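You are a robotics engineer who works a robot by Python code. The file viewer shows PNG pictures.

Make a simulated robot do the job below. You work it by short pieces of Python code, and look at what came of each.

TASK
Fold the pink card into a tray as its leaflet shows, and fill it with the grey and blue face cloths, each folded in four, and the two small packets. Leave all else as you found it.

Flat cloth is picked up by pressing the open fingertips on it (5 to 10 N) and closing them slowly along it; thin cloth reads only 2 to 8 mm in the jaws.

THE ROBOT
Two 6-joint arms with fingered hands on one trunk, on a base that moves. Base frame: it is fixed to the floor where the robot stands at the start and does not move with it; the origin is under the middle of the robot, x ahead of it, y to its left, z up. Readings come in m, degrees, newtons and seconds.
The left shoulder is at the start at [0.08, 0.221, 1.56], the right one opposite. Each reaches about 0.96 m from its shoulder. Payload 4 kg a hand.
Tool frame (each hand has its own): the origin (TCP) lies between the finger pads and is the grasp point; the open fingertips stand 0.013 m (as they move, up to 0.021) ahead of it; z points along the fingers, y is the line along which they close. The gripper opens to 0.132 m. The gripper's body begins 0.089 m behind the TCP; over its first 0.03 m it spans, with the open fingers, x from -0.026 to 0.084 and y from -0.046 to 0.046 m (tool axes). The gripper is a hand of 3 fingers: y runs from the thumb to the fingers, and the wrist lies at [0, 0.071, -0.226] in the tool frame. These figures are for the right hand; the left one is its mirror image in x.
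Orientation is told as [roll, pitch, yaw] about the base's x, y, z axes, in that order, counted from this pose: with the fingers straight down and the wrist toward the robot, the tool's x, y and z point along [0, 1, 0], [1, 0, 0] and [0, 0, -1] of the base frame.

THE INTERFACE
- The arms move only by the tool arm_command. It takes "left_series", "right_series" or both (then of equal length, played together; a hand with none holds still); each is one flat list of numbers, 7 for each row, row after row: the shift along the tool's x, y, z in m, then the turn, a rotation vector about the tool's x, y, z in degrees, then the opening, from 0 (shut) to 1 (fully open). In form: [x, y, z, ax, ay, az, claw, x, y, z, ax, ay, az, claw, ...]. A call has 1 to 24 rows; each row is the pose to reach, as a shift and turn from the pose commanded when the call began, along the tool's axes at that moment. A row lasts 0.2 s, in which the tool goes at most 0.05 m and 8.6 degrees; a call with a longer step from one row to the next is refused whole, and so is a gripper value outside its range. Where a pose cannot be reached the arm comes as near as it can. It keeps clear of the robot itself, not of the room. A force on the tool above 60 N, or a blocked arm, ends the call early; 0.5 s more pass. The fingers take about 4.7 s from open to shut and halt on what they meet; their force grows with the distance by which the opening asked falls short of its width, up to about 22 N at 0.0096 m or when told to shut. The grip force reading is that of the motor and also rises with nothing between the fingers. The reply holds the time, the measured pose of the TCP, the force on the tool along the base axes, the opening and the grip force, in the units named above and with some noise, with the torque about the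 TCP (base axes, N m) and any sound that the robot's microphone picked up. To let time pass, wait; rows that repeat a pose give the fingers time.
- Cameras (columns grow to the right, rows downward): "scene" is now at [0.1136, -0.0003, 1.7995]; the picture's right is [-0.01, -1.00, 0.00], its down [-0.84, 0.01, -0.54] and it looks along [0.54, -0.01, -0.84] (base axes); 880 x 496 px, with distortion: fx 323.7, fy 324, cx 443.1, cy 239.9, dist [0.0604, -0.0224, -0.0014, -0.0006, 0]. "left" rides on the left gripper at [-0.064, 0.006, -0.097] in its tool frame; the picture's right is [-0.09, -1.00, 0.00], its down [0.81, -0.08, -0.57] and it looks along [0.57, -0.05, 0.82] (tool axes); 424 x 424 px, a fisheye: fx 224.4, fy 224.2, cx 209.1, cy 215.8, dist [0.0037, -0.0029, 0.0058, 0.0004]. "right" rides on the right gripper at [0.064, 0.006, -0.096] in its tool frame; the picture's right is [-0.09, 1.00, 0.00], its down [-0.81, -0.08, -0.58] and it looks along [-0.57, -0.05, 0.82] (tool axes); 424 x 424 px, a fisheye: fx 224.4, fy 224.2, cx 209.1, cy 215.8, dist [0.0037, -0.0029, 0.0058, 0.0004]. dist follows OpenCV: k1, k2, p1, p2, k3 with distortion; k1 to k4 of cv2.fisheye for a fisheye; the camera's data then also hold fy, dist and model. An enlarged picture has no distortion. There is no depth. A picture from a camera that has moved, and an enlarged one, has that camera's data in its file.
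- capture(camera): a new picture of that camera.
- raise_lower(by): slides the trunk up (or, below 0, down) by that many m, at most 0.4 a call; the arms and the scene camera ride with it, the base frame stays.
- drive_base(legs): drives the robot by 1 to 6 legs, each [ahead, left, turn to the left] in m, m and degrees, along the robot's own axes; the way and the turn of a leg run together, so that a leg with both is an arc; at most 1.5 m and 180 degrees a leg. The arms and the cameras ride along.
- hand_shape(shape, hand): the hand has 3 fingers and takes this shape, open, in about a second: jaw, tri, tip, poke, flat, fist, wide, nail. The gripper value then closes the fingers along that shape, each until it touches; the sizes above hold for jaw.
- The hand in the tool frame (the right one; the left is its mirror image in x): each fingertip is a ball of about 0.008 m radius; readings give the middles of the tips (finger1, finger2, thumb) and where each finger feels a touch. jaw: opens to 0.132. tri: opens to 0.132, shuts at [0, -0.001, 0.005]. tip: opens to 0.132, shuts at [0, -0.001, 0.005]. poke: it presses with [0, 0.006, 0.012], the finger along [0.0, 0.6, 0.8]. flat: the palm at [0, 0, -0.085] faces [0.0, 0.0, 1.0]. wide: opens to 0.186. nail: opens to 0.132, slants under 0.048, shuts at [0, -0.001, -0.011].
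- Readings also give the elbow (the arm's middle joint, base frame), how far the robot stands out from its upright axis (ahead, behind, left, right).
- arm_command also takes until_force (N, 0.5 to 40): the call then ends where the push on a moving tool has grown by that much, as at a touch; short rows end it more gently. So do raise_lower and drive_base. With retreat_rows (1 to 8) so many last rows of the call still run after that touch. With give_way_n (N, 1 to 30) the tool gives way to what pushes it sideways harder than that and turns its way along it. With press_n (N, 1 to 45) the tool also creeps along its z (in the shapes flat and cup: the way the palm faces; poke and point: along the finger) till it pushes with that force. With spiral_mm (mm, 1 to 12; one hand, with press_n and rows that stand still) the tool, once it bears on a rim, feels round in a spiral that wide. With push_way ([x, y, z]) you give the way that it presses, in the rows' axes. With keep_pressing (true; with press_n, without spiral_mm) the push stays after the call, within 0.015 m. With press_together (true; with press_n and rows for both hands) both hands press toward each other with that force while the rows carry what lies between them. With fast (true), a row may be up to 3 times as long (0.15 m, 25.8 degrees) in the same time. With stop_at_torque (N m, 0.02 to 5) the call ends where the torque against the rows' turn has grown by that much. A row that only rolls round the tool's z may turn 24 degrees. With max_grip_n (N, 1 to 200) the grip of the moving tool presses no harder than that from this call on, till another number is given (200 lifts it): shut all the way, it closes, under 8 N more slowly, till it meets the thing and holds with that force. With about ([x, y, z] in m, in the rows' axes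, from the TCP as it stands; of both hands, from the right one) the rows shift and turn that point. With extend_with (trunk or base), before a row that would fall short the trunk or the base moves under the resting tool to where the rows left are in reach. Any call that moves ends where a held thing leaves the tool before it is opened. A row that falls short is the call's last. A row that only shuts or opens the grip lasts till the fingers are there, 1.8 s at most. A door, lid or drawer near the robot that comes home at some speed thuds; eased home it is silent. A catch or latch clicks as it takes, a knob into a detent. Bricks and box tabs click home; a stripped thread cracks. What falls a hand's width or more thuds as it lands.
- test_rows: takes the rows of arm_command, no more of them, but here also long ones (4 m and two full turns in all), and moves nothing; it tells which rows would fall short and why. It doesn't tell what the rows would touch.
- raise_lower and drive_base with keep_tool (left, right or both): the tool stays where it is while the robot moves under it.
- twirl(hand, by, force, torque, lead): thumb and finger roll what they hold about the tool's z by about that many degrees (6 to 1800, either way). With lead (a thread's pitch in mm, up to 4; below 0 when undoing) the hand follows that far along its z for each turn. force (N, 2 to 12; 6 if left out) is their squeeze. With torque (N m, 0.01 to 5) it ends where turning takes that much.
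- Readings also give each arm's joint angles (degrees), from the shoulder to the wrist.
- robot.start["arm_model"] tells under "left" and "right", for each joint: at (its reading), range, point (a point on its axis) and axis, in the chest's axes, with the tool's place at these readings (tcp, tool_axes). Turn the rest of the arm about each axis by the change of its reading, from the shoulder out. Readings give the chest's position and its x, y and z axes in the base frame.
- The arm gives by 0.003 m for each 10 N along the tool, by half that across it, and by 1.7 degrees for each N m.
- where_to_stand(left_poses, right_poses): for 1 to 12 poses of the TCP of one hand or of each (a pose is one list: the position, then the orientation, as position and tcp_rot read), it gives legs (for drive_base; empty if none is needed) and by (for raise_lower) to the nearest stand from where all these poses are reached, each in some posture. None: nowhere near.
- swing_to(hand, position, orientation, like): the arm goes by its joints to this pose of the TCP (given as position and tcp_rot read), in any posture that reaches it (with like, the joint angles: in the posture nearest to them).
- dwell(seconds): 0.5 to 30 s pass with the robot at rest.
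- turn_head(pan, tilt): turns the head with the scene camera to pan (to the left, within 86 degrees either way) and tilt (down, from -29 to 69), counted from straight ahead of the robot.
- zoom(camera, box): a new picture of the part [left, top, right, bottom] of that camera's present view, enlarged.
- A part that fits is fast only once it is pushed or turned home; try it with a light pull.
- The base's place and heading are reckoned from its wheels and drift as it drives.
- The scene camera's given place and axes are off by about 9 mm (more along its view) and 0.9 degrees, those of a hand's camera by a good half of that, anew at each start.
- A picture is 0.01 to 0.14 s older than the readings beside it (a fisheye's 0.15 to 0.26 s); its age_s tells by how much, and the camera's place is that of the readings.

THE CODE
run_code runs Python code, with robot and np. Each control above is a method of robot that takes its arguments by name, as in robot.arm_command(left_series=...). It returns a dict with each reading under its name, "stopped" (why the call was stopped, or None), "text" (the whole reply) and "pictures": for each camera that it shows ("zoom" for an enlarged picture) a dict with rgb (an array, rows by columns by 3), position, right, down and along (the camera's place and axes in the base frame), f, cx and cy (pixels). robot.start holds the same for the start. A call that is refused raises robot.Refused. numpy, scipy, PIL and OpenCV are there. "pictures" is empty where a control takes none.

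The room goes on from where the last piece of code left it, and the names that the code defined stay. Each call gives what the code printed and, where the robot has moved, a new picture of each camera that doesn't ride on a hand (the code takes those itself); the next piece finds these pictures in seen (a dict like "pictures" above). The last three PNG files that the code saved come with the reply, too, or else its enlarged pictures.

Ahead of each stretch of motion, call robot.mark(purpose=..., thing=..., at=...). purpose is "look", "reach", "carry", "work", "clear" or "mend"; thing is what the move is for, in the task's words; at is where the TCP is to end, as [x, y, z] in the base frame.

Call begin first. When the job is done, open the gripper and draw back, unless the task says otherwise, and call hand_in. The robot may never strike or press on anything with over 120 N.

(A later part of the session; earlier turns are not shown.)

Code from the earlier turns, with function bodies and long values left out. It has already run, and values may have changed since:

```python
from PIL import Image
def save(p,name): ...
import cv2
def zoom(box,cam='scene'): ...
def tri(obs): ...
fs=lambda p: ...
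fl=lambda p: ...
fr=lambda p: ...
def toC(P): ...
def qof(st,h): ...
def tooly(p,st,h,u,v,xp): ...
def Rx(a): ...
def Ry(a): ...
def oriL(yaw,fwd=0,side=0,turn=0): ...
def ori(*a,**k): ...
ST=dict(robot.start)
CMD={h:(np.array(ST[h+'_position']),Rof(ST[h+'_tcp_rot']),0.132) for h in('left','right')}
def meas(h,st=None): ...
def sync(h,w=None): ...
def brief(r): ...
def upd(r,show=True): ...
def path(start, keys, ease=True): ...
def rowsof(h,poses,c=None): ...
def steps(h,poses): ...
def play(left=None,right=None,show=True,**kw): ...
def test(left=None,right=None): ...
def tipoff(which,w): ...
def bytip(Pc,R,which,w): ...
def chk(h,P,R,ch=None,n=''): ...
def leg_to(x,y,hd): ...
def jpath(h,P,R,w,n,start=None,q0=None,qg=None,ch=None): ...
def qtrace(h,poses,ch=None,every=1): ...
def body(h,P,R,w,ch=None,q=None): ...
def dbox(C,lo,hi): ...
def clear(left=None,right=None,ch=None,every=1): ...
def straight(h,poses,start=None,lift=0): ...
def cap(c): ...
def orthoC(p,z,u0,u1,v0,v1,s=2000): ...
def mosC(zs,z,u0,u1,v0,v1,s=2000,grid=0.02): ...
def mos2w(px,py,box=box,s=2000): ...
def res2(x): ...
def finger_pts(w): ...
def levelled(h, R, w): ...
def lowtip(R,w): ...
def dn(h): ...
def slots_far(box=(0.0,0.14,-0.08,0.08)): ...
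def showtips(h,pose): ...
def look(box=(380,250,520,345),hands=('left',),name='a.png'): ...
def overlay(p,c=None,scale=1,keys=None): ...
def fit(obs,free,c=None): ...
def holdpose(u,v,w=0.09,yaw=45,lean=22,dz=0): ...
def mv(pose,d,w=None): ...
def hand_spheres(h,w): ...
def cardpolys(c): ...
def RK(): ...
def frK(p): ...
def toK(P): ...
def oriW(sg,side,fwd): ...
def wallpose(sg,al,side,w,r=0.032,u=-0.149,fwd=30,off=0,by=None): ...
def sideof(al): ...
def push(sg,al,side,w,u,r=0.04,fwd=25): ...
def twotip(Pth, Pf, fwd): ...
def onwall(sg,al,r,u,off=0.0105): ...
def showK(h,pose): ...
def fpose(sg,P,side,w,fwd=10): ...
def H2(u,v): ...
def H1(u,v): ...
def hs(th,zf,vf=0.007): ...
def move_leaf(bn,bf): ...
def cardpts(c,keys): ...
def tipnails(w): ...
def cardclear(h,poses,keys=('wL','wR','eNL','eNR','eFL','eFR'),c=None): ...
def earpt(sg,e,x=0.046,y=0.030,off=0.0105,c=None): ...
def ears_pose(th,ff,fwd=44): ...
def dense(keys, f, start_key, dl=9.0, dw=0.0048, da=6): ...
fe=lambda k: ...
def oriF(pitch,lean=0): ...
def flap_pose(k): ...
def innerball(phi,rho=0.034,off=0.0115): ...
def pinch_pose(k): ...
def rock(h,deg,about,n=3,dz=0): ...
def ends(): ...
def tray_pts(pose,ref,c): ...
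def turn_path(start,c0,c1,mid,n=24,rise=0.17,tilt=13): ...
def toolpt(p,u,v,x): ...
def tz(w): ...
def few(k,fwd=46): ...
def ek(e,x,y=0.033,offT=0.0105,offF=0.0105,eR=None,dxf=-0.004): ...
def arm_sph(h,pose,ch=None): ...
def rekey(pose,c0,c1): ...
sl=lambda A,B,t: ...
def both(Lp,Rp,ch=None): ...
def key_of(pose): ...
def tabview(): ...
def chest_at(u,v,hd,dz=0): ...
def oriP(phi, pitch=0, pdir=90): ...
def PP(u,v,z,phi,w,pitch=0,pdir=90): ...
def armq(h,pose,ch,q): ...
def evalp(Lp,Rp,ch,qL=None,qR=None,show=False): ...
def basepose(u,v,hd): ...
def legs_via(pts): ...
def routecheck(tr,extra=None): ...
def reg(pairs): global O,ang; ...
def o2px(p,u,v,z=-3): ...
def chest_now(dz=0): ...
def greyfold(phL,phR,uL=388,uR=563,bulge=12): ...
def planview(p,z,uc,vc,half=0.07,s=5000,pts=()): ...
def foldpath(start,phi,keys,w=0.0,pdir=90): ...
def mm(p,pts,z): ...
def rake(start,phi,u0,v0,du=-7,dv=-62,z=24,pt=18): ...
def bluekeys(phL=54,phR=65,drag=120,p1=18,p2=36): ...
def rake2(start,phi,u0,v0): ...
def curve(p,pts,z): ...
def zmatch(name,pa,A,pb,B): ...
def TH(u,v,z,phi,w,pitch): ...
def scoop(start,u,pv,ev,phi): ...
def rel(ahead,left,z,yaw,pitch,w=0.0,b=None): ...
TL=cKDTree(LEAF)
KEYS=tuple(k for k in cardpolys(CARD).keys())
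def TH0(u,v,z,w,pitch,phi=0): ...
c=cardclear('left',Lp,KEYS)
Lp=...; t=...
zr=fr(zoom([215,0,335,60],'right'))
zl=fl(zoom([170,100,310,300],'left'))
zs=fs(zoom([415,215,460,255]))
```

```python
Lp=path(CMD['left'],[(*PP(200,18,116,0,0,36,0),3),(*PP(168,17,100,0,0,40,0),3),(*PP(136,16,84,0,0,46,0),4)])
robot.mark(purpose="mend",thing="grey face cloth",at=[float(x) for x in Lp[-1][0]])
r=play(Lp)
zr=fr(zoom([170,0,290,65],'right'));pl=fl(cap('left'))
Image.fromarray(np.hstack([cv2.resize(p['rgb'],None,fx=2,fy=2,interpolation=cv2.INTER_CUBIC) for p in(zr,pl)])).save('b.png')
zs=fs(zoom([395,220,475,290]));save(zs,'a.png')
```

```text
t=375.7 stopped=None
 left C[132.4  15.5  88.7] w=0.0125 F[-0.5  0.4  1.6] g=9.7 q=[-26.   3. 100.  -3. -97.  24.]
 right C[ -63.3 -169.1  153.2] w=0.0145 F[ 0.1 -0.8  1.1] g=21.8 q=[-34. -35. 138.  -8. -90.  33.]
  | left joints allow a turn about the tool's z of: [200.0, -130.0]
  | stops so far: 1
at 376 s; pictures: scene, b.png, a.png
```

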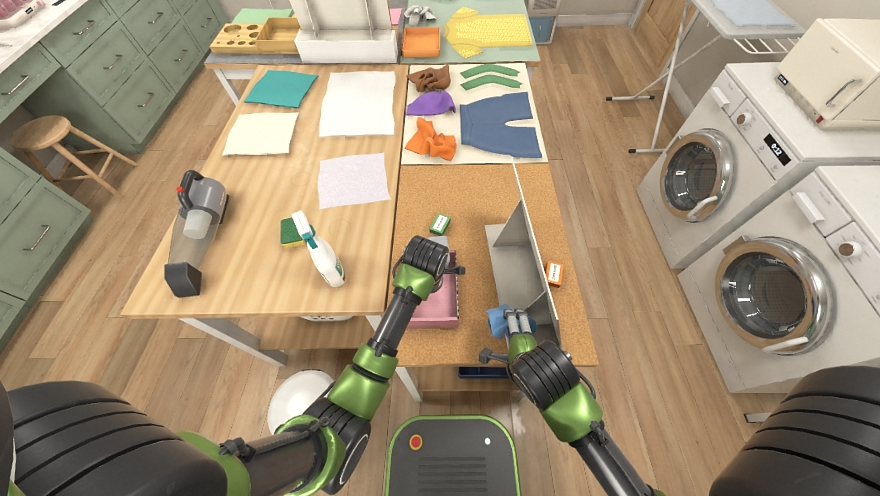

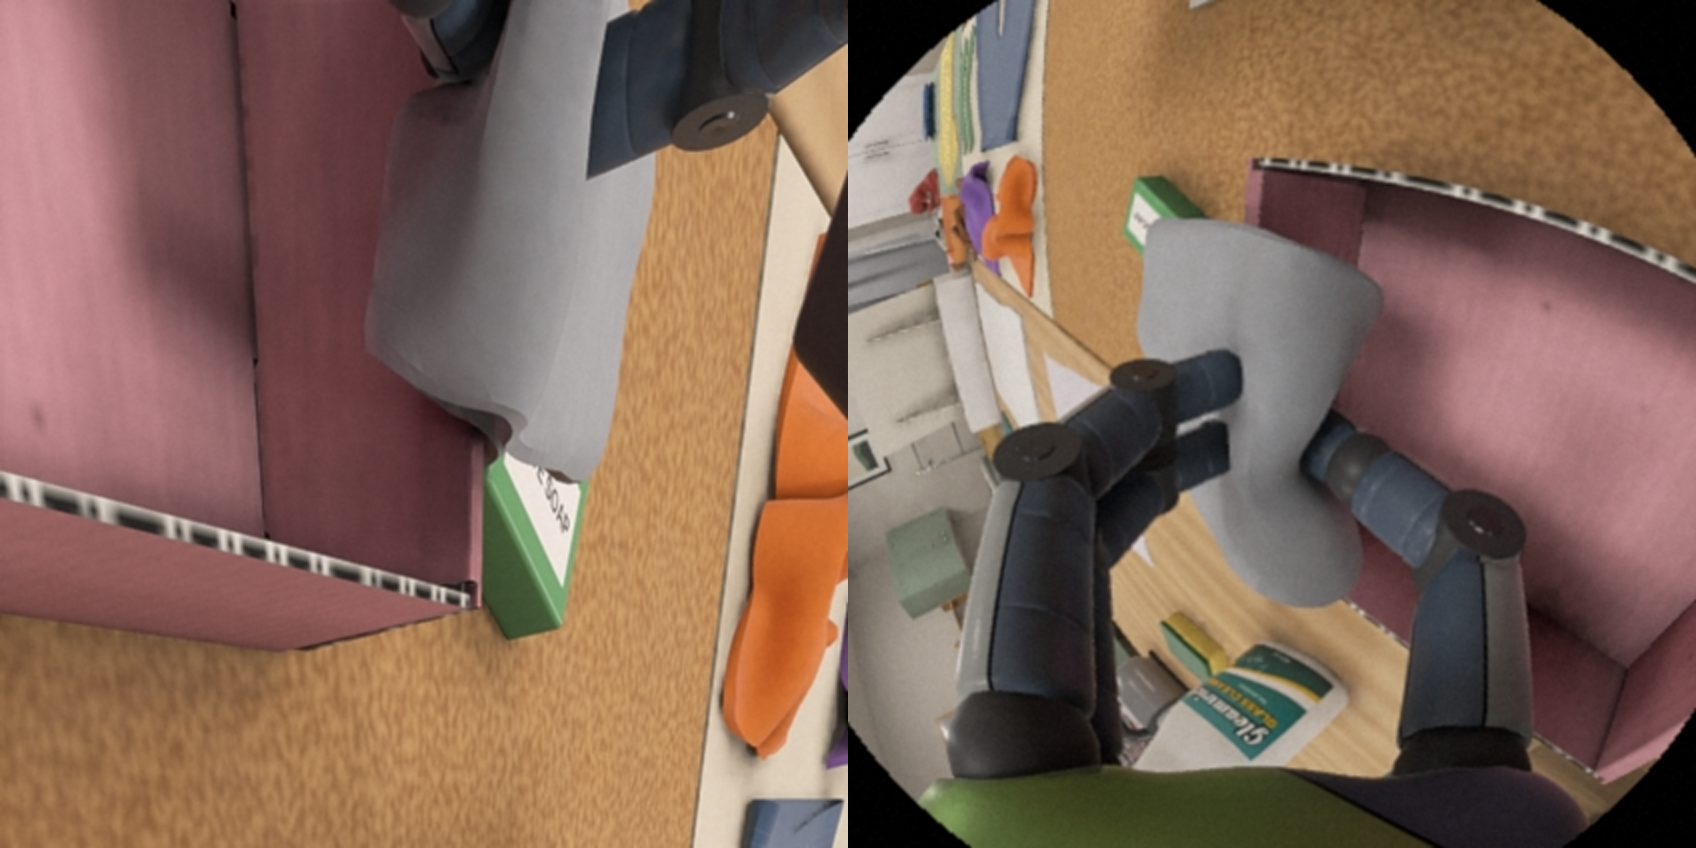

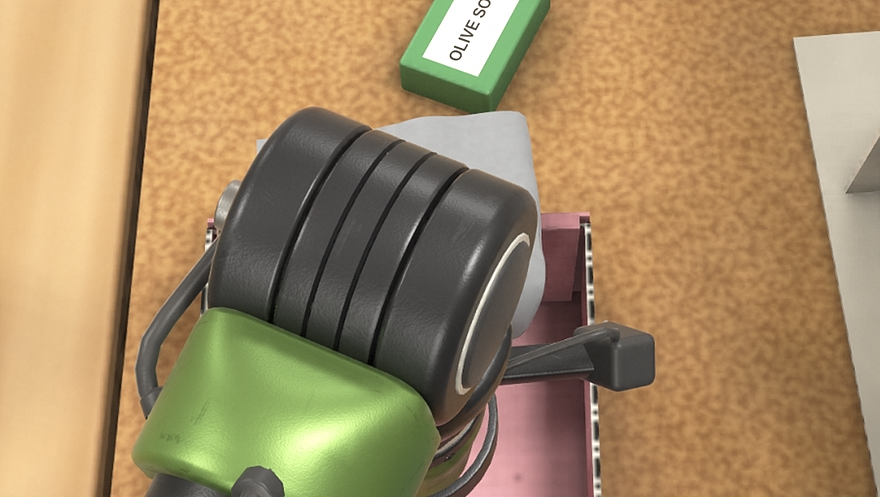

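```python
X,e=tri([(zs,523,112),(pl,312/2,218/2)]);print((toC(X)*1000).round(1),e, mm(zs,[(257,140)],70))
Lp=path(CMD['left'],[(*PP(117,15,56,0,0,47,0),3),(*PP(103,14,36,0,0,47,0),3),(*PP(86,14,31,0,0,45,0),3),(*PP(75,14,28,0,0,42,0),3)])
c=cardclear('left',Lp,KEYS)
if min(c)>=4:
    robot.mark(purpose="mend",thing="grey face cloth",at=[float(x) for x in Lp[-1][0]])
    r=play(Lp)
    zr=fr(zoom([150,0,250,55],'right'));pl=fl(cap('left'))
    Image.fromarray(np.hstack([cv2.resize(p['rgb'],None,fx=2,fy=2,interpolation=cv2.INTER_CUBIC) for p in(zr,pl)])).save('b.png')
    zs=fs(zoom([395,245,465,300]));save(zs,'a.png')
```

```text
[228.8 -26.   61.4] [0.00029791193430746054, 0.00029791193430749] [[210.3, 83.3]]
left card clearance [28, 31, 37, 30, 22, 17, 15, 12, 10, 9, 7, 6]
t=378.8 stopped=None
 left C[71.2 14.1 33.5] w=0.0125 F[-0.5  0.   0.9] g=9.7 q=[-29.  -4.  99.  -1. -94.  28.]
 right C[ -63.5 -169.1  153.3] w=0.0145 F[ 0.1 -0.8  0.9] g=22.0 q=[-34. -35. 138.  -8. -90.  33.]
  | left joints allow a turn about the tool's z of: [210.0, -130.0]
  | stops so far: 1
at 379 s; pictures: scene, b.png, a.png
```

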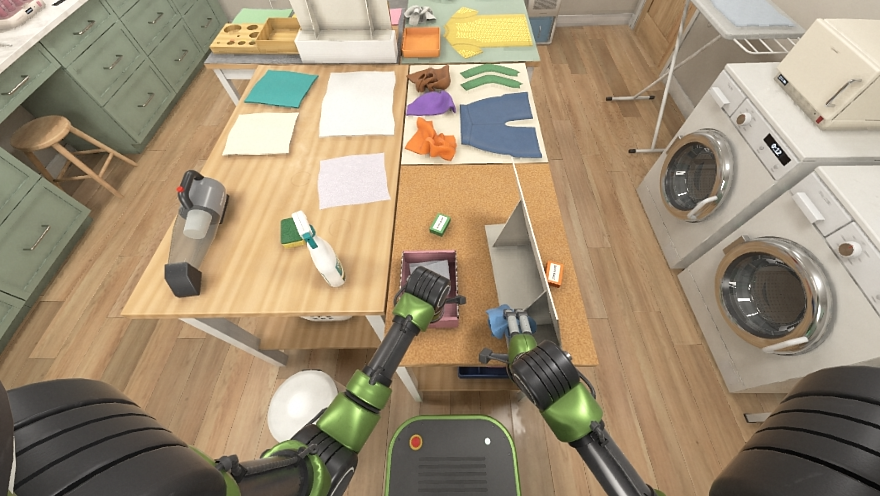

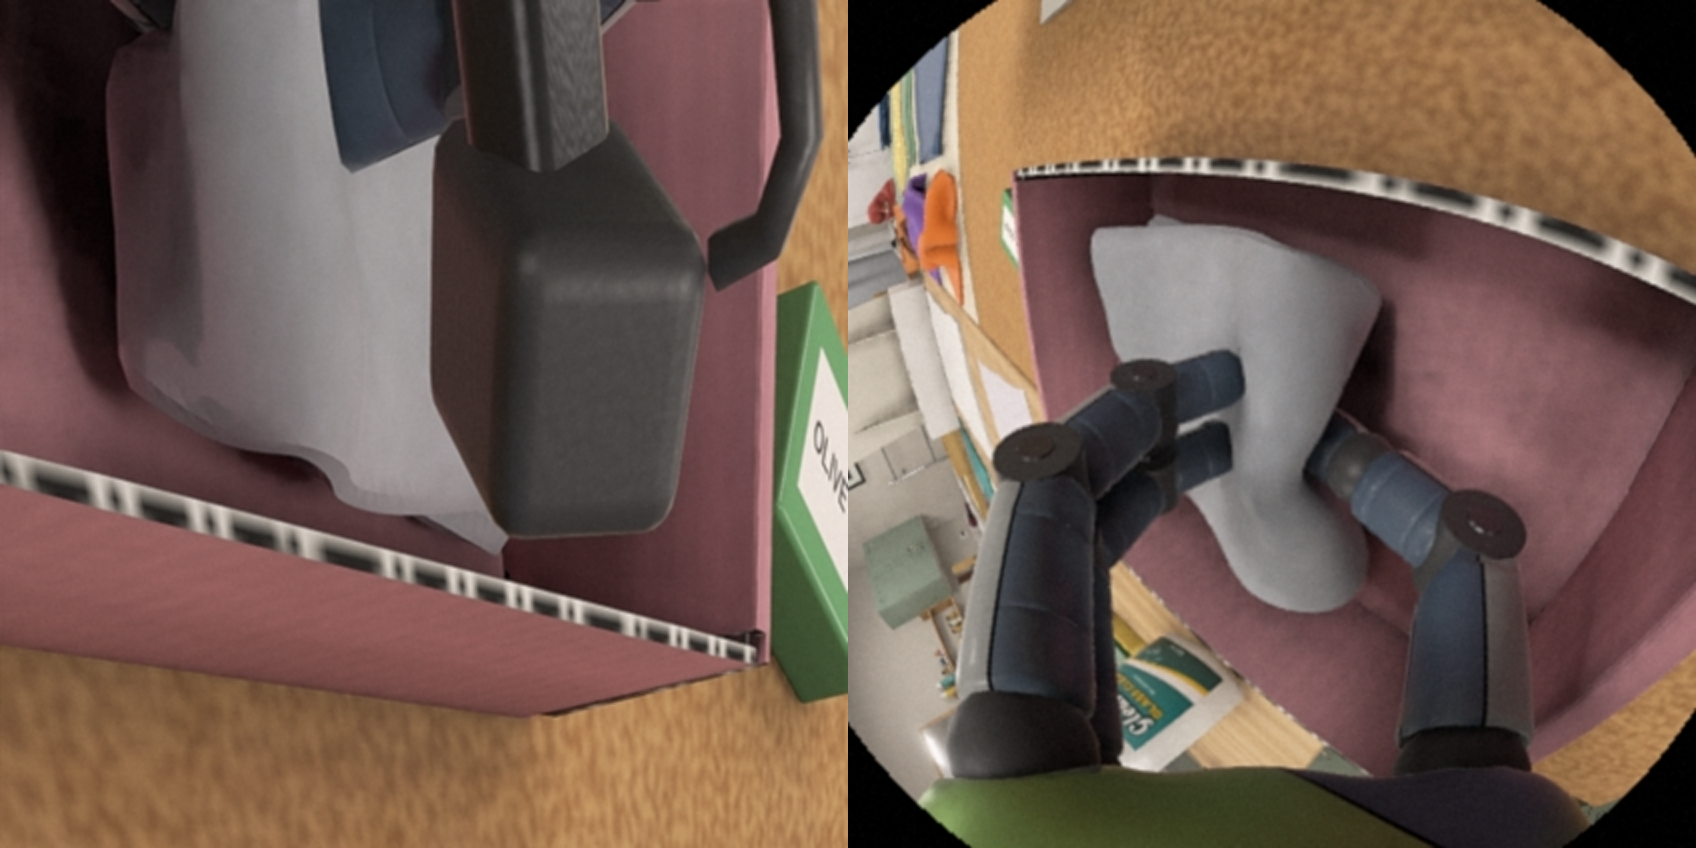

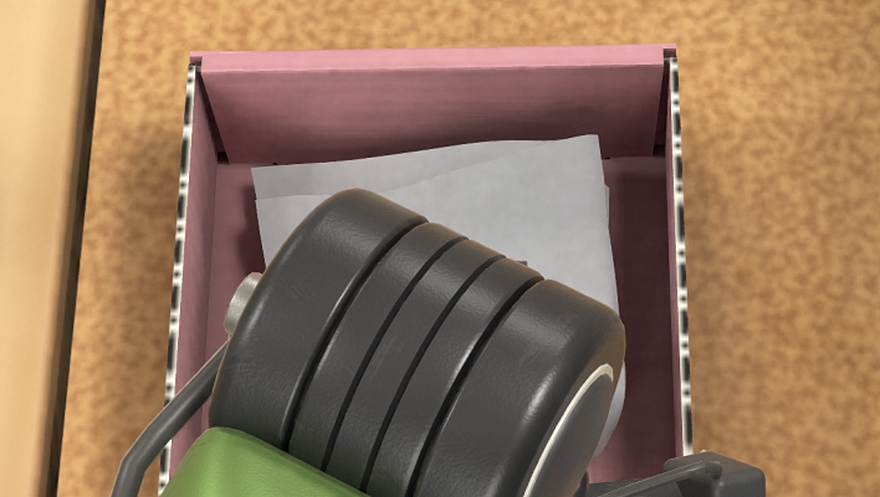

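```python
for nm,obs in [('upR',[(zs,597,135),(pl,(1094-848)/2,230/2)]),('lowR',[(zs,608,186),(pl,(1153-848)/2,215/2),(zr,500/2,550/2)])]:
    X,e=tri(obs);print(nm,(toC(X)*1000).round(1),np.round(e,4))
for z in(5,12,20):print(z,mm(zs,[(251,168),(256,200)],z))
zl=fl(zoom([130,190,250,310],'left'));save(zl,'b.png')
zs2=fs(zoom([405,255,429,273]));save(zs2,'a.png')
```

```text
upR [162.4 -26.7  32.3] [0.0008 0.0008]
lowR [154.2 -29.9  12. ] [0.0013 0.0011 0.0016]
5 [[166.4, 88.0], [154.3, 85.7]]
12 [[162.5, 87.1], [150.5, 84.7]]
20 [[158.1, 86.0], [146.2, 83.7]]
at 379 s; pictures: b.png, a.png
```

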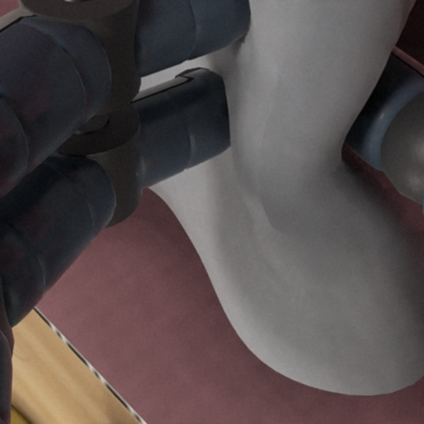

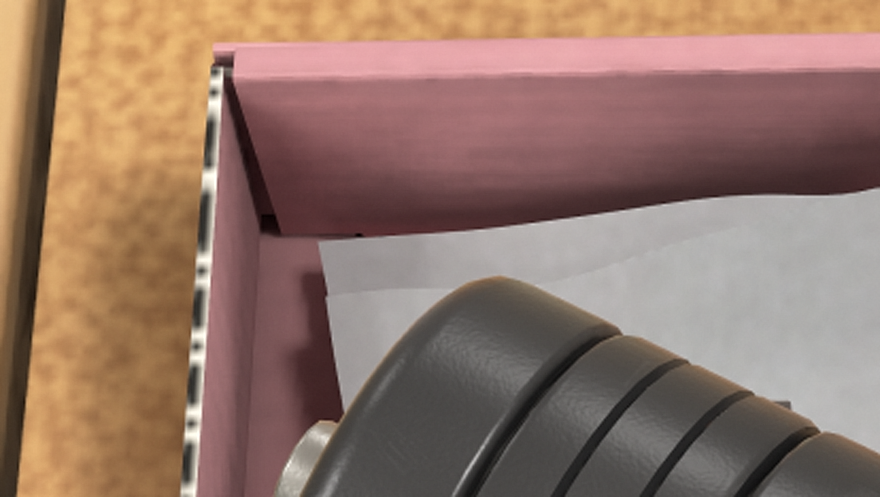

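```python
zl=fl(zoom([170,200,300,330],'left'));save(zl,'b.png')
ims=[mosC([pl],z,-0.01,0.19,-0.06,0.11,s=3400,grid=0.02) for z in (0.006,0.02)]+[mosC([zs],0.012,-0.01,0.19,-0.06,0.11,s=3400,grid=0.02)]
Image.fromarray(np.hstack(ims)).save('c.png')
print((toC(pl['position'])*1000).round())
```

```text
[  7. -54. 112.]
at 379 s; pictures: b.png, c.png
```

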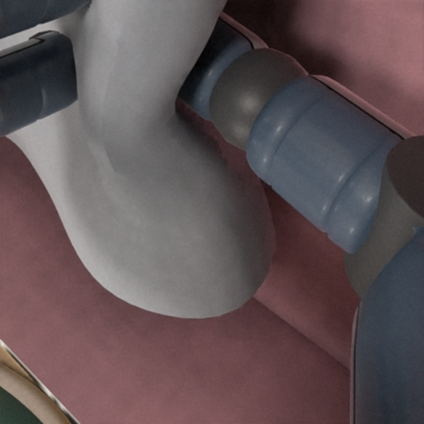

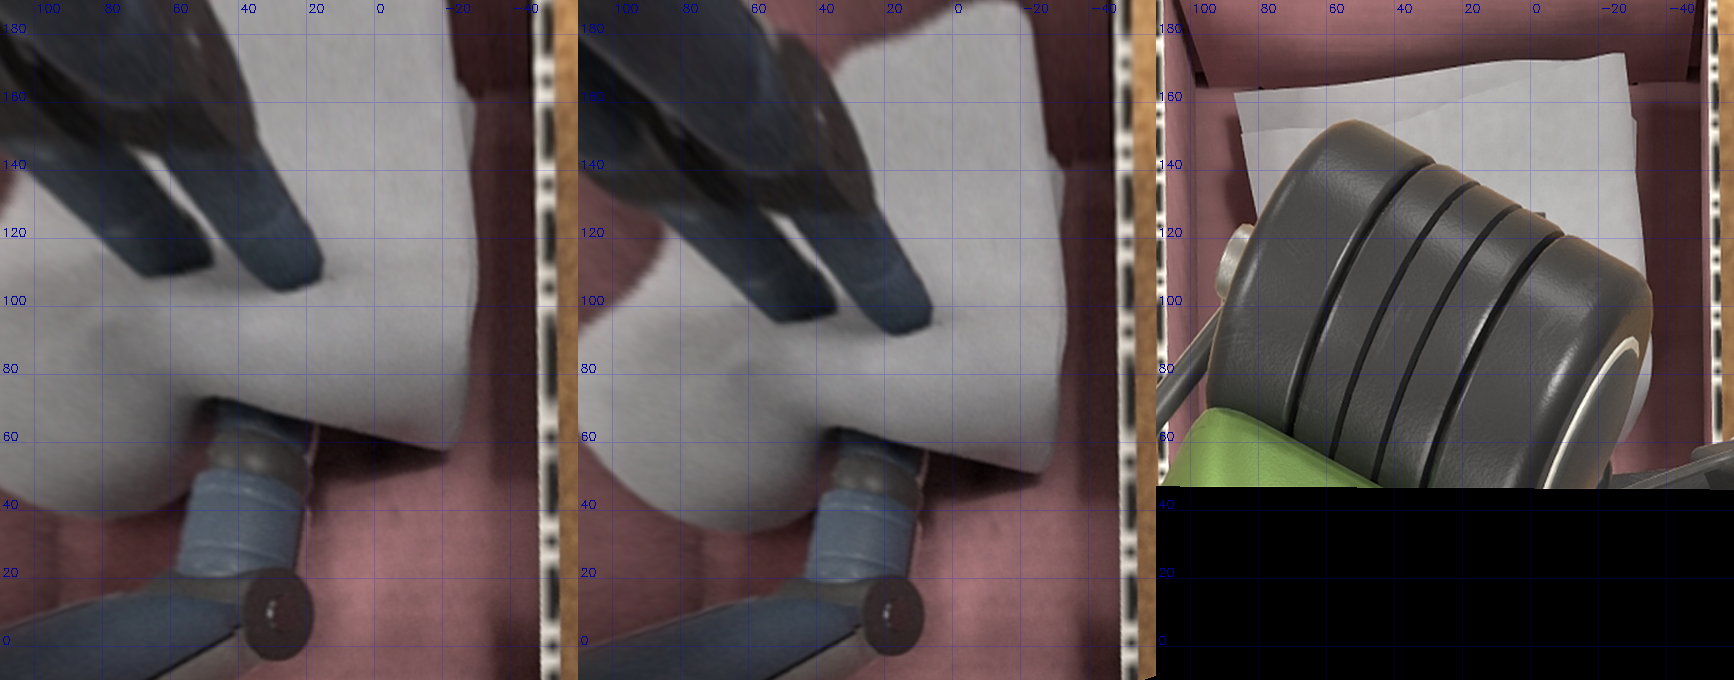

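```python
st=(CMD['left'][0],CMD['left'][1],0.026)
Lp=[st]+path(st,[(*TH0(48,14,16,0.036,32),3),(*TH0(40,14,20,0.040,25),2),(*TH0(37,16,46,0.045,27),2),(*TH0(15,40,104,0.055,42),3),(*TH0(-60,130,140,0.06,52),4)])
print(steps('left',Lp));c=cardclear('left',Lp,KEYS)
t=robot.test_rows(left_series=rowsof('left',Lp))['text'];print(t)
if min(c)>=2 and 'would fall short' not in t:
    robot.mark(purpose="clear",thing="grey face cloth",at=[float(x) for x in Lp[-1][0]])
    r=play(Lp)
    zs=fs(zoom([402,250,462,312]));save(zs,'a.png')
    zl=fl(zoom([200,10,320,120],'left'));zr=fr(zoom([140,0,240,50],'right'))
    Image.fromarray(np.hstack([cv2.resize(p['rgb'],None,fx=2,fy=2,interpolation=cv2.INTER_CUBIC) for p in(zl,zr)])).save('b.png')
    ims=[mosC([p],0.02,0.0,0.2,-0.06,0.11,s=3400,grid=0.02) for p in (zs,zl,zr)];Image.fromarray(np.hstack(ims)).save('c.png')
```

```text
(np.float64(0.03900179180572013), np.float64(5.343511450381694))
left card clearance [3, 3, 4, 4, 5, 4, 5, 15, 23, 35, 46, 53, 59, 68, 78]
every row is in reach
left fingertips at the last pose, as now bent (base frame): [[0.673, 0.538, 1.024], [0.677, 0.562, 1.024], [0.658, 0.553, 1.006]]
t=383.4 stopped=None
 left C[-40.7 130.5 174. ] w=0.0585 F[-1.4  1.   1.7] g=0.1 q=[-18. -31. 140.  -3. -98.  16.]
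 right C[ -64.2 -168.8  153.6] w=0.0145 F[-0.1 -0.3  1. ] g=22.3 q=[-34. -35. 138.  -8. -90.  33.]
  | left joints allow a turn about the tool's z of: [190.0, -140.0]
  | stops so far: 1
at 383 s; pictures: scene, a.png, b.png, c.png
```

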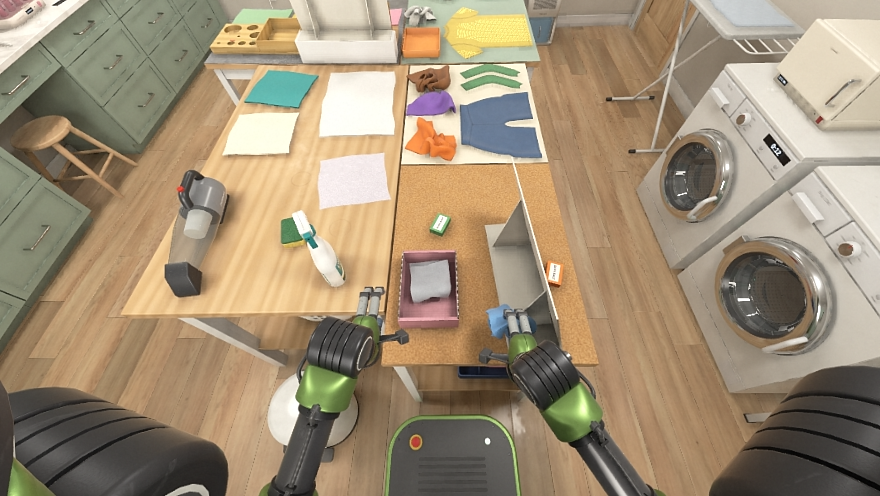

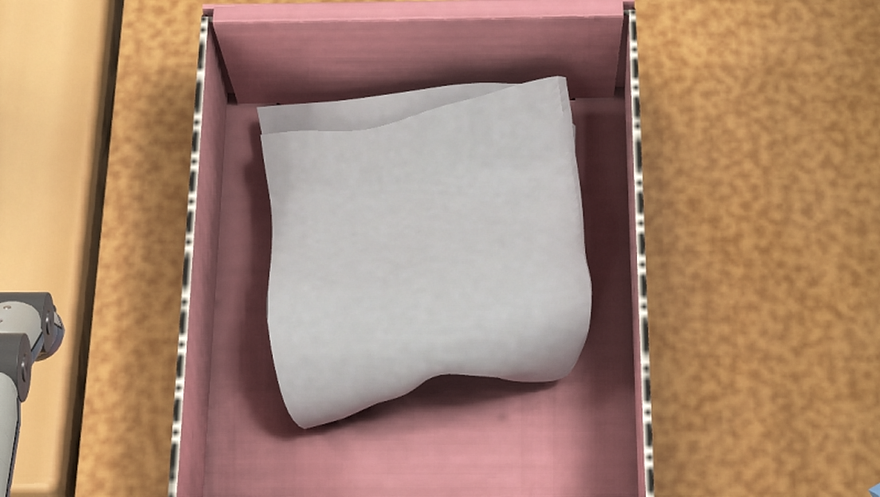

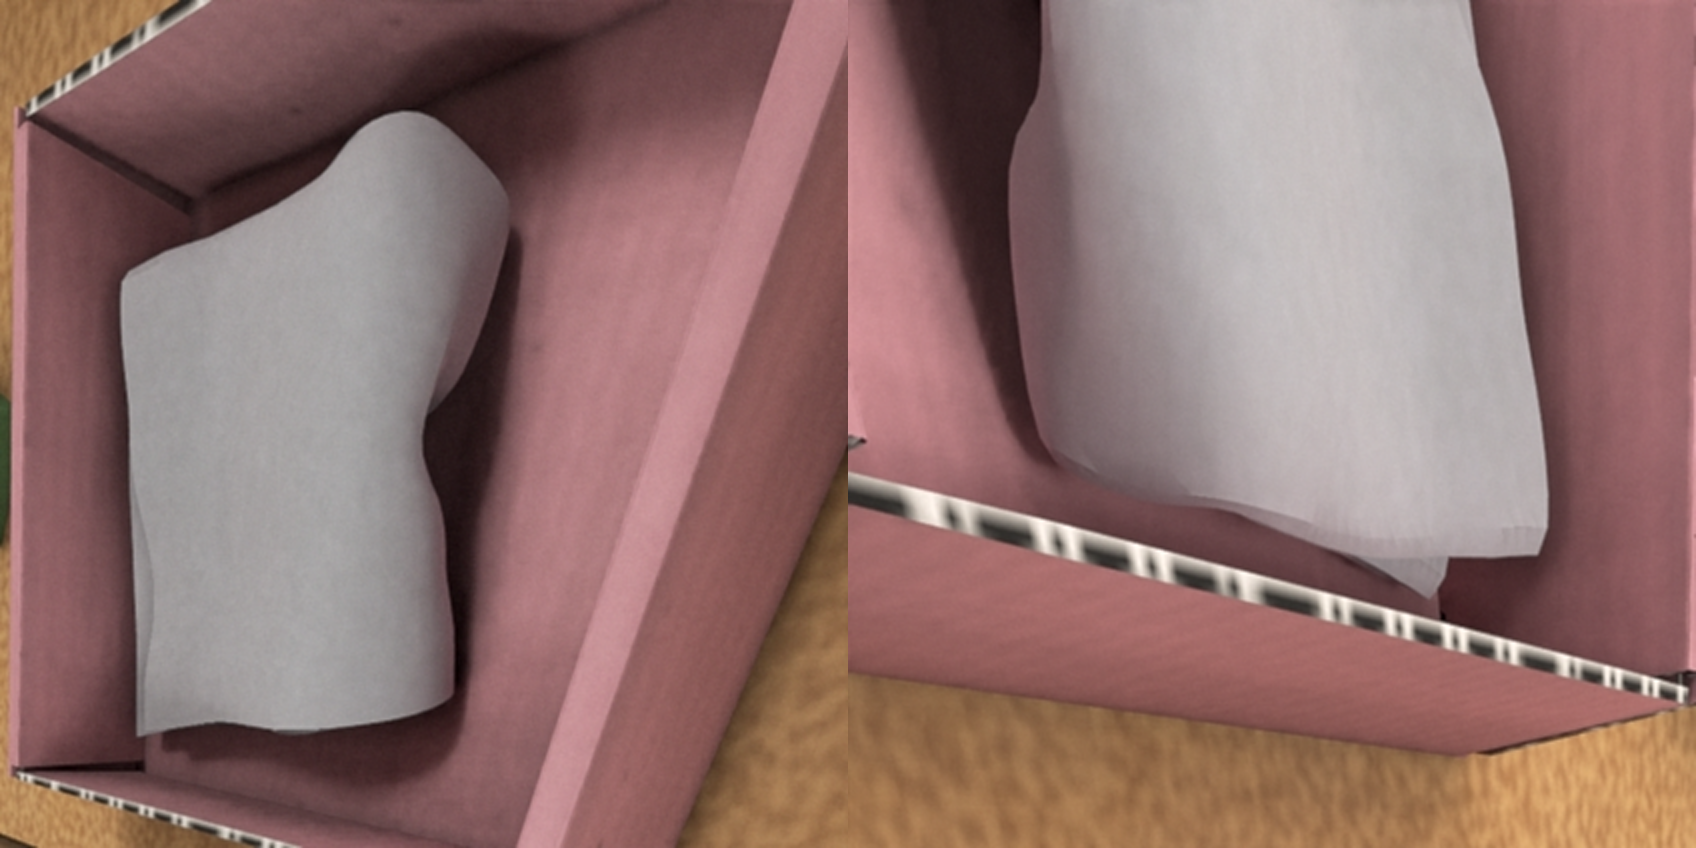

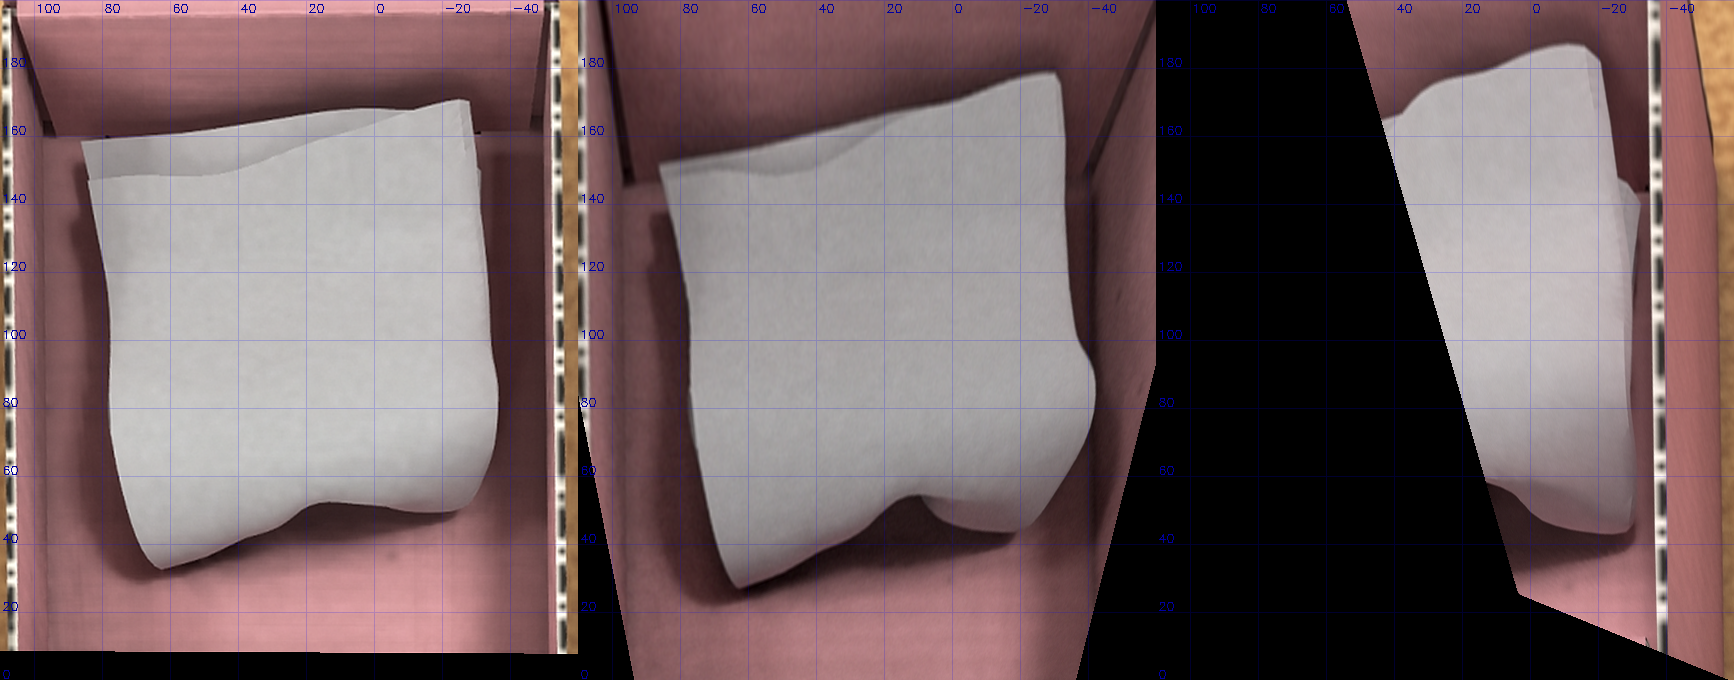

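```python
from scipy.ndimage import gaussian_filter,uniform_filter
def avg(box,cam,n=10):
    ps=[zoom(box,cam) for i in range(n)];p=dict(ps[0]);p['rgb']=np.mean([q['rgb'] for q in ps],0).astype(np.float32)
    for k in('position','right','down','along'): p[k]=np.mean([q[k] for q in ps],0)
    return {'scene':fs,'left':fl,'right':fr}[cam](p)
As=avg([402,250,462,312],'scene');Al=avg([200,10,320,120],'left')
def hp(p,z,box,s):
    g=orthoC(p,z,*box,s).astype(np.float32).mean(2);g=np.log(g+5);return gaussian_filter(g,1.5)-gaussian_filter(g,8)
box=(0.02,0.18,-0.05,0.10);S=2000
zs_=np.arange(0.002,0.046,0.001);NC=[]
for z in zs_:
    a,b=np.clip(hp(As,z,box,S),-.012,.012),np.clip(hp(Al,z,box,S),-.012,.012);G=lambda x:gaussian_filter(x,11)
    NC.append(G(a*b)/np.sqrt(G(a*a)*G(b*b)+1e-12))
NC=np.array(NC);H=zs_[NC.argmax(0)]*1000;Q=NC.max(0)
print('v:',list(range(80,-35,-10)))
for u in range(160,35,-10):
    r_=int((0.18-u/1000)*S);print(u,' '.join('%3d%s'%(H[r_,int((0.10-v/1000)*S)],' ' if Q[r_,int((0.10-v/1000)*S)]>0.45 else '?') for v in range(80,-35,-10)))
def en(p):
    g=orthoC(p,0.02,0.02,0.18,-0.05,0.10,4500).mean(2);m=np.median(g[250:450,250:450]);return np.clip((g/m-0.8)/0.3*255,0,255).astype(np.uint8)
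Image.fromarray(np.hstack([en(As),en(Al)])).save('a.png')
```

```text
code200:8: RuntimeWarning: invalid value encountered in log
  g=orthoC(p,z,*box,s).astype(np.float32).mean(2);g=np.log(g+5);return gaussian_filter(g,1.5)-gaussian_filter(g,8)
v: [80, 70, 60, 50, 40, 30, 20, 10, 0, -10, -20, -30]
160  11   12   15   17   19   20   20   20   24   28   30   28 
150  10    5   18?  19   20   20   24   25   26   28   28   27 
140  17   18   20   20   20   22   25   26   26   27   25   24 
130  19   20   20   20   20   20   25   26   26   25   24   23 
120  19   20   20   20?  20   22?  24?  24?  24?  25   45?  45?
110  20   23   23   22?  20   23   26?  26?  12?  42?  38?  38?
100  14   26   25   25   24?  27?  28   30?  32?  34?  30?  30?
90  20   28   30   28   28?  30?  33?  34?  34?  26?  20?  20?
80  28   33   32   32    2?   2    2    2    2   18?  14?  14?
70  35?  35?  33   34   35    6    8   16   42?  10?   6?   6?
60   2?   2?  33?   2    2    5   20   23   34?   2?   2?   2?
50   2?   2?  24?   2    2    5   25   25   32?   2?   2?   2?
40   2?   2?  24?  33    2    2    2    2   32?   2?   2?   2?
at 383 s; pictures: a.png
```

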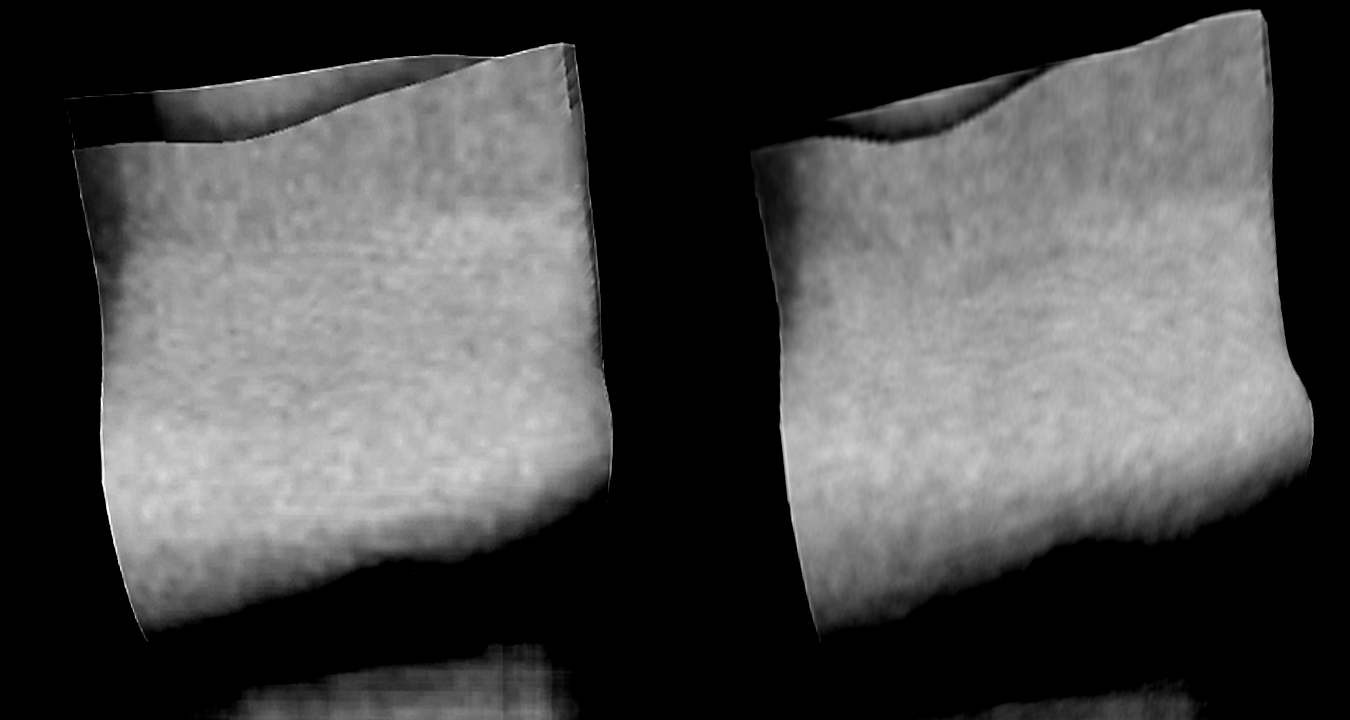

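```python
Rp=path(CMD['right'],[(*PP(20,-95,180,0,0,51,0),4),(*PP(135,-15,182,0,0,44,0),4),(*PP(218,18,168,0,0,39,0),3),(*PP(226,20,134,0,0,35,0),2),(*PP(200,20,116,0,0,36,0),2),(*PP(168,20,100,0,0,40,0),3),(*PP(136,20,84,0,0,47,0),4)])
R2=path(Rp[-1],[(*PP(108,20,56,0,0,52,0),3),(*PP(80,20,54,0,0,52,0),3)])
print(steps('right',Rp))
Lq=path(CMD['left'],[(*PP(-30,190,170,0,0.06,54,0),5)]);Lq=Lq+[Lq[-1]]*(len(Rp+R2)-len(Lq))
o1=evalp([CMD['left']]*len(Rp+R2),Rp+R2,chest_now(),qof(ST,'left'),qof(ST,'right'))
o2=evalp(Lq,Rp+R2,chest_now(),qof(ST,'left'),qof(ST,'right'))
print('leafR',o1[:,1].round());print('arms stay',o1[:,2].round());print('arms moved',o2[:,2].round());print('q5',o1[:,11].round())
cardclear('right',Rp+R2,KEYS)
print(robot.test_rows(right_series=rowsof('right',Rp))['text'])
clear(Lq[:6],None,every=5)
```

```text
(np.float64(0.03867282153392024), np.float64(2.0853080568720475))
leafR [48. 47. 56. 71. 70. 61. 54. 48. 41. 26. 23. 23. 23. 22. 25. 30. 37. 45. 48. 53. 58. 61. 64. 71. 78. 82. 86. 88.]
arms stay [115.  94.  77.  68.  68.  82.  76.  85. 107. 114. 117. 118. 119. 112. 104.  96.  89.  82.  74.  67.  59.  55.  48.  36.  21.  11.   2.  -3.]
arms moved [123. 117. 114. 115. 114. 115. 126. 125. 136. 153. 166. 168. 168. 158. 143. 131. 120. 111. 103.  97.  92.  90.  86.  70.  56.  49.  43.  40.]
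q5 [ -94.  -99. -104. -107. -110. -112. -113. -114. -113. -111. -109. -108. -106. -105. -105. -104. -102. -101.  -99.  -97.  -95.  -94.  -92.  -88.  -86.  -86.  -86.  -86.]
right card clearance [128, 122, 113, 107, 105, 104, 106, 112, 105, 100, 94, 79, 62, 50, 42, 34, 28, 24, 23, 25, 28, 29, 29, 37, 28, 23, 16, 10]
every row is in reach
right fingertips at the last pose, as now bent (base frame): [[0.827, 0.425, 0.936], [0.823, 0.401, 0.937], [0.809, 0.416, 0.924]]
i | L leaf table spray ikerr q5 | R leaf table spray ikerr q5 | hands
[[  0 281 135 121   0 -97  52 130 392   0 -90 135]
 [  5 332 143  83   0 -94  52 130 392   0 -90 186]]
at 383 s; pictures: scene
```

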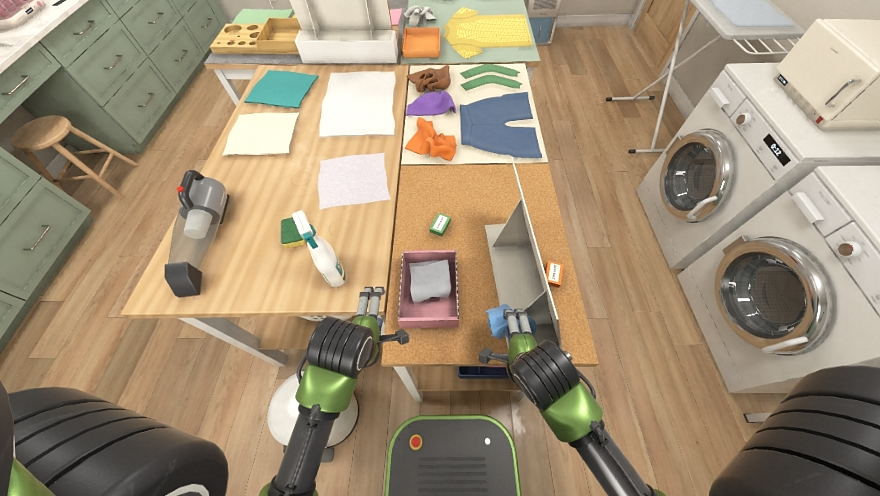

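```python
Lq=path(CMD['left'],[(*PP(5,178,160,-22,0.06,52,-22),6)]);Lq=Lq+[Lq[-1]]*(len(Rp+R2)-len(Lq))
o2=evalp(Lq,Rp+R2,chest_now(),qof(ST,'left'),qof(ST,'right'));print('arms',o2[:,2].round(),o2[-1].round())
clear(Lq[:6],None,every=5)
A,q,e=armq('right',Rp[11],chest_now(),qof(ST,'right'));d=TL.query(toC(A[:,:3]))[0]-A[:,3];i=d.argmin();print((toC(A[i,:3])*1000).round(),A[i,3],d[i])
t=robot.test_rows(left_series=rowsof('left',Lq[:len(Rp)]),right_series=rowsof('right',Rp))['text'];print(t)
if 'would fall short' not in t and o2[:,2].min()>25:
    robot.mark(purpose="carry",thing="blue face cloth",at=[float(x) for x in Rp[-1][0]])
    r=play(Lq[:len(Rp)],Rp)
    pl=fl(cap('left'));pr=fr(cap('right'))
    Image.fromarray(np.hstack([cv2.resize(p['rgb'],None,fx=2,fy=2,interpolation=cv2.INTER_CUBIC) for p in(pl,pr)])).save('b.png')
    zs=fs(zoom([395,220,475,290]));save(zs,'a.png')
```

```text
arms [124. 119. 117. 118. 122. 124. 109. 102. 109. 125. 136. 138. 137. 124. 108.  95.  84.  75.  67.  61.  57.  55.  56.  60.  65.  62.  58.  56.] [ 355.   88.   56.    0.    0.  133.    7. -101.  -32.   92.   -8.  -86.   45.]
i | L leaf table spray ikerr q5 | R leaf table spray ikerr q5 | hands
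[[   0  281  134  121    0  -98   52  130  392    0  -90  136]
 [   5  355  127   72    0 -101   52  130  392    0  -90  212]]
[-152. -151.  326.] 0.075 0.02270320582802081
every row is in reach
left fingertips at the last pose, as now bent (base frame): [[0.729, 0.569, 1.033], [0.741, 0.589, 1.033], [0.695, 0.604, 0.973]]
right fingertips at the last pose, as now bent (base frame): [[0.827, 0.425, 0.936], [0.823, 0.401, 0.937], [0.809, 0.416, 0.924]]
t=389.0 stopped=None
 left C[  1.3 179.2 163.6] w=0.0585 F[-1.3 -0.4  2.1] g=0.0 q=[  11.  -23.  134.    7. -101.  -32.]
 right C[132.4  20.3  87.9] w=0.0140 F[ 0.8 -0.3  0.4] g=21.7 q=[-38.  10.  90.  -4. -95.  38.]
  | left joints allow a turn about the tool's z of: [120.0, -110.0]
  | right joints allow a turn about the tool's z of: [110.0, -220.0]
  | stops so far: 1
at 389 s; pictures: scene, b.png, a.png
```

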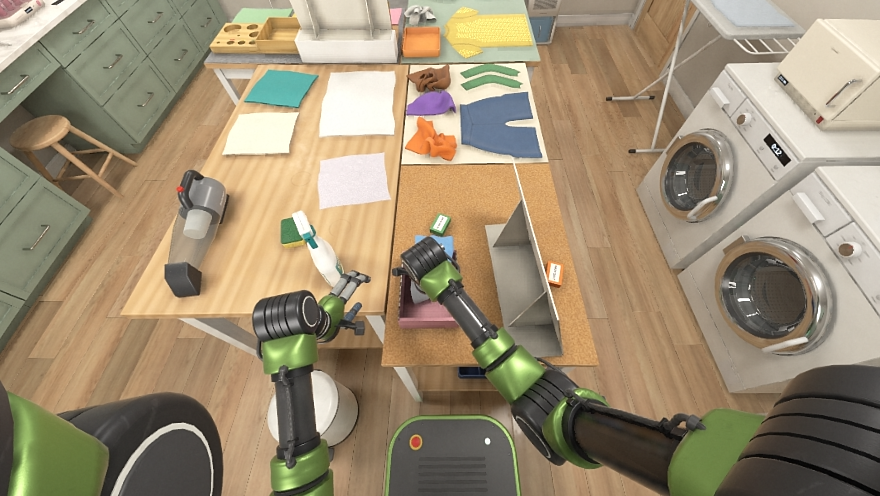

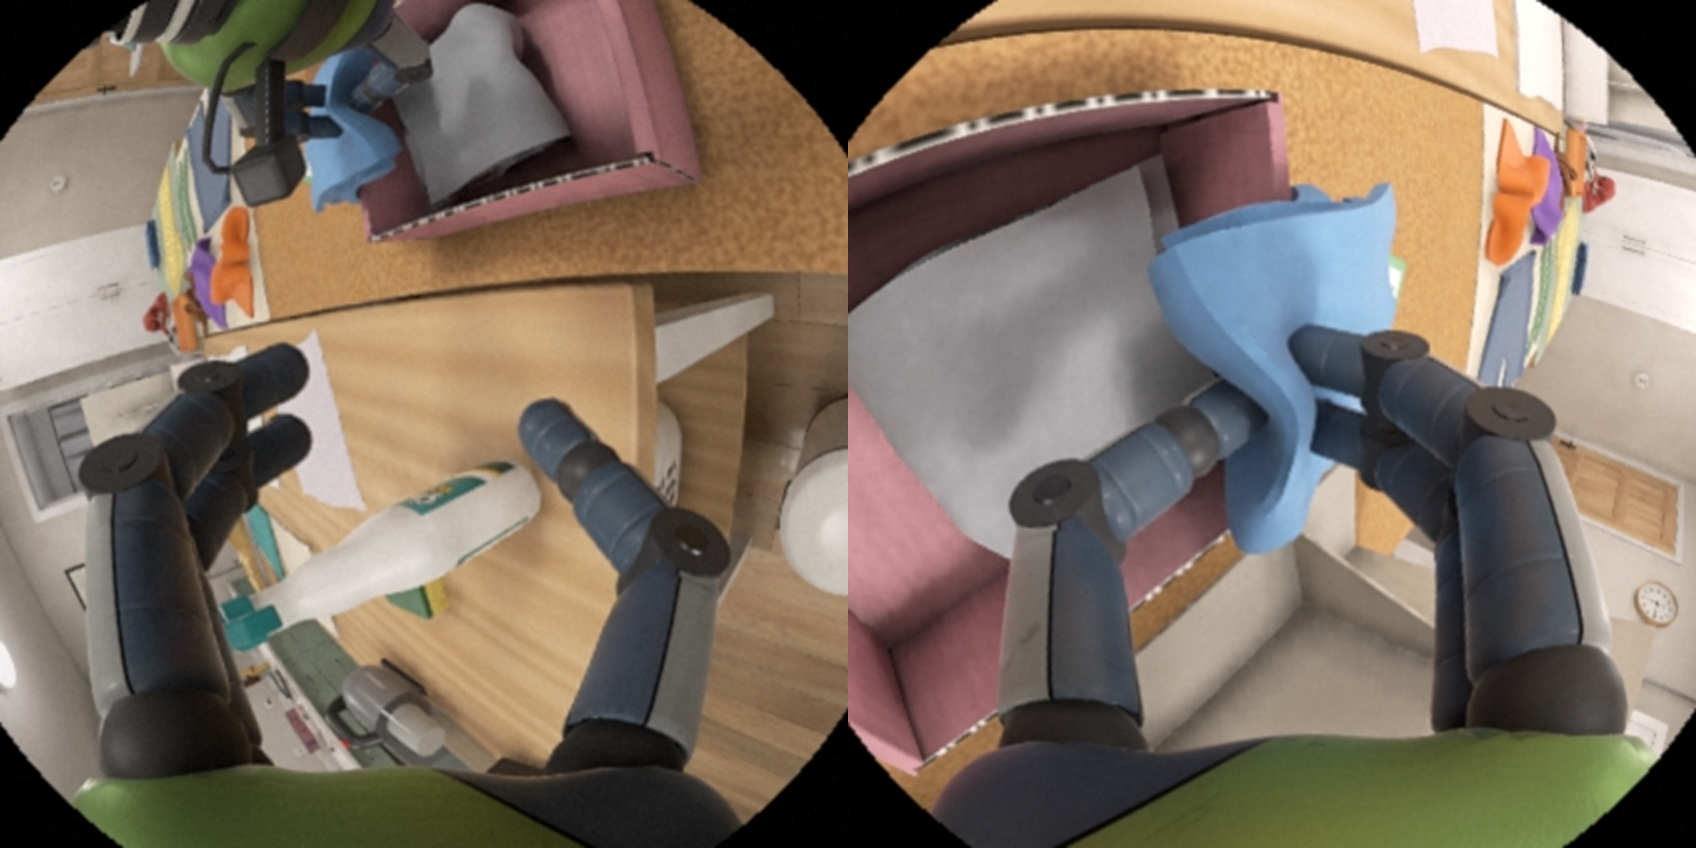

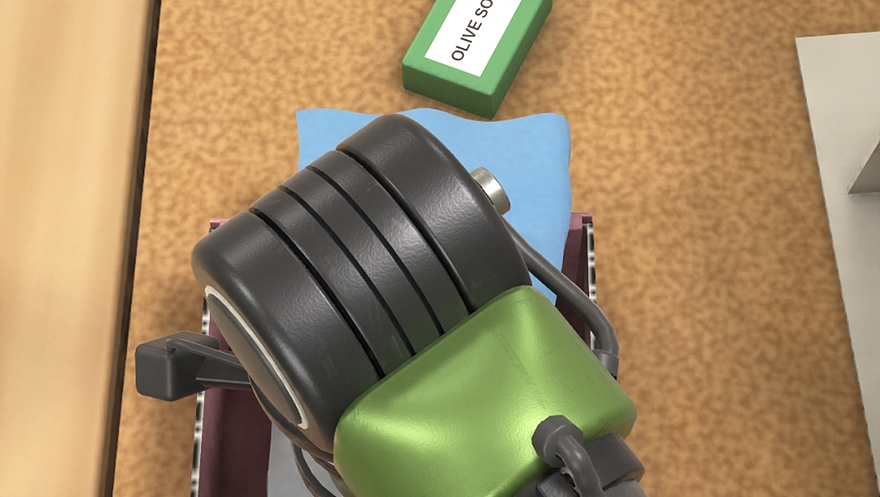

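```python
zl=fl(zoom([140,50,215,120],'left'));zl2=fl(zoom([200,45,295,115],'left'));zr=fr(zoom([140,70,290,190],'right'))
Image.fromarray(np.hstack([cv2.resize(p['rgb'],None,fx=2,fy=2,interpolation=cv2.INTER_CUBIC) for p in(zl,zl2)])).save('b.png')
Image.fromarray(cv2.resize(zr['rgb'],None,fx=2,fy=2,interpolation=cv2.INTER_CUBIC)).save('c.png')
print((toC(zl['position'])*1000).round(),(toC(zr['position'])*1000).round())
```

```text
[-95. 145. 230.] [ 60.  83. 160.]
at 389 s; pictures: b.png, c.png
```

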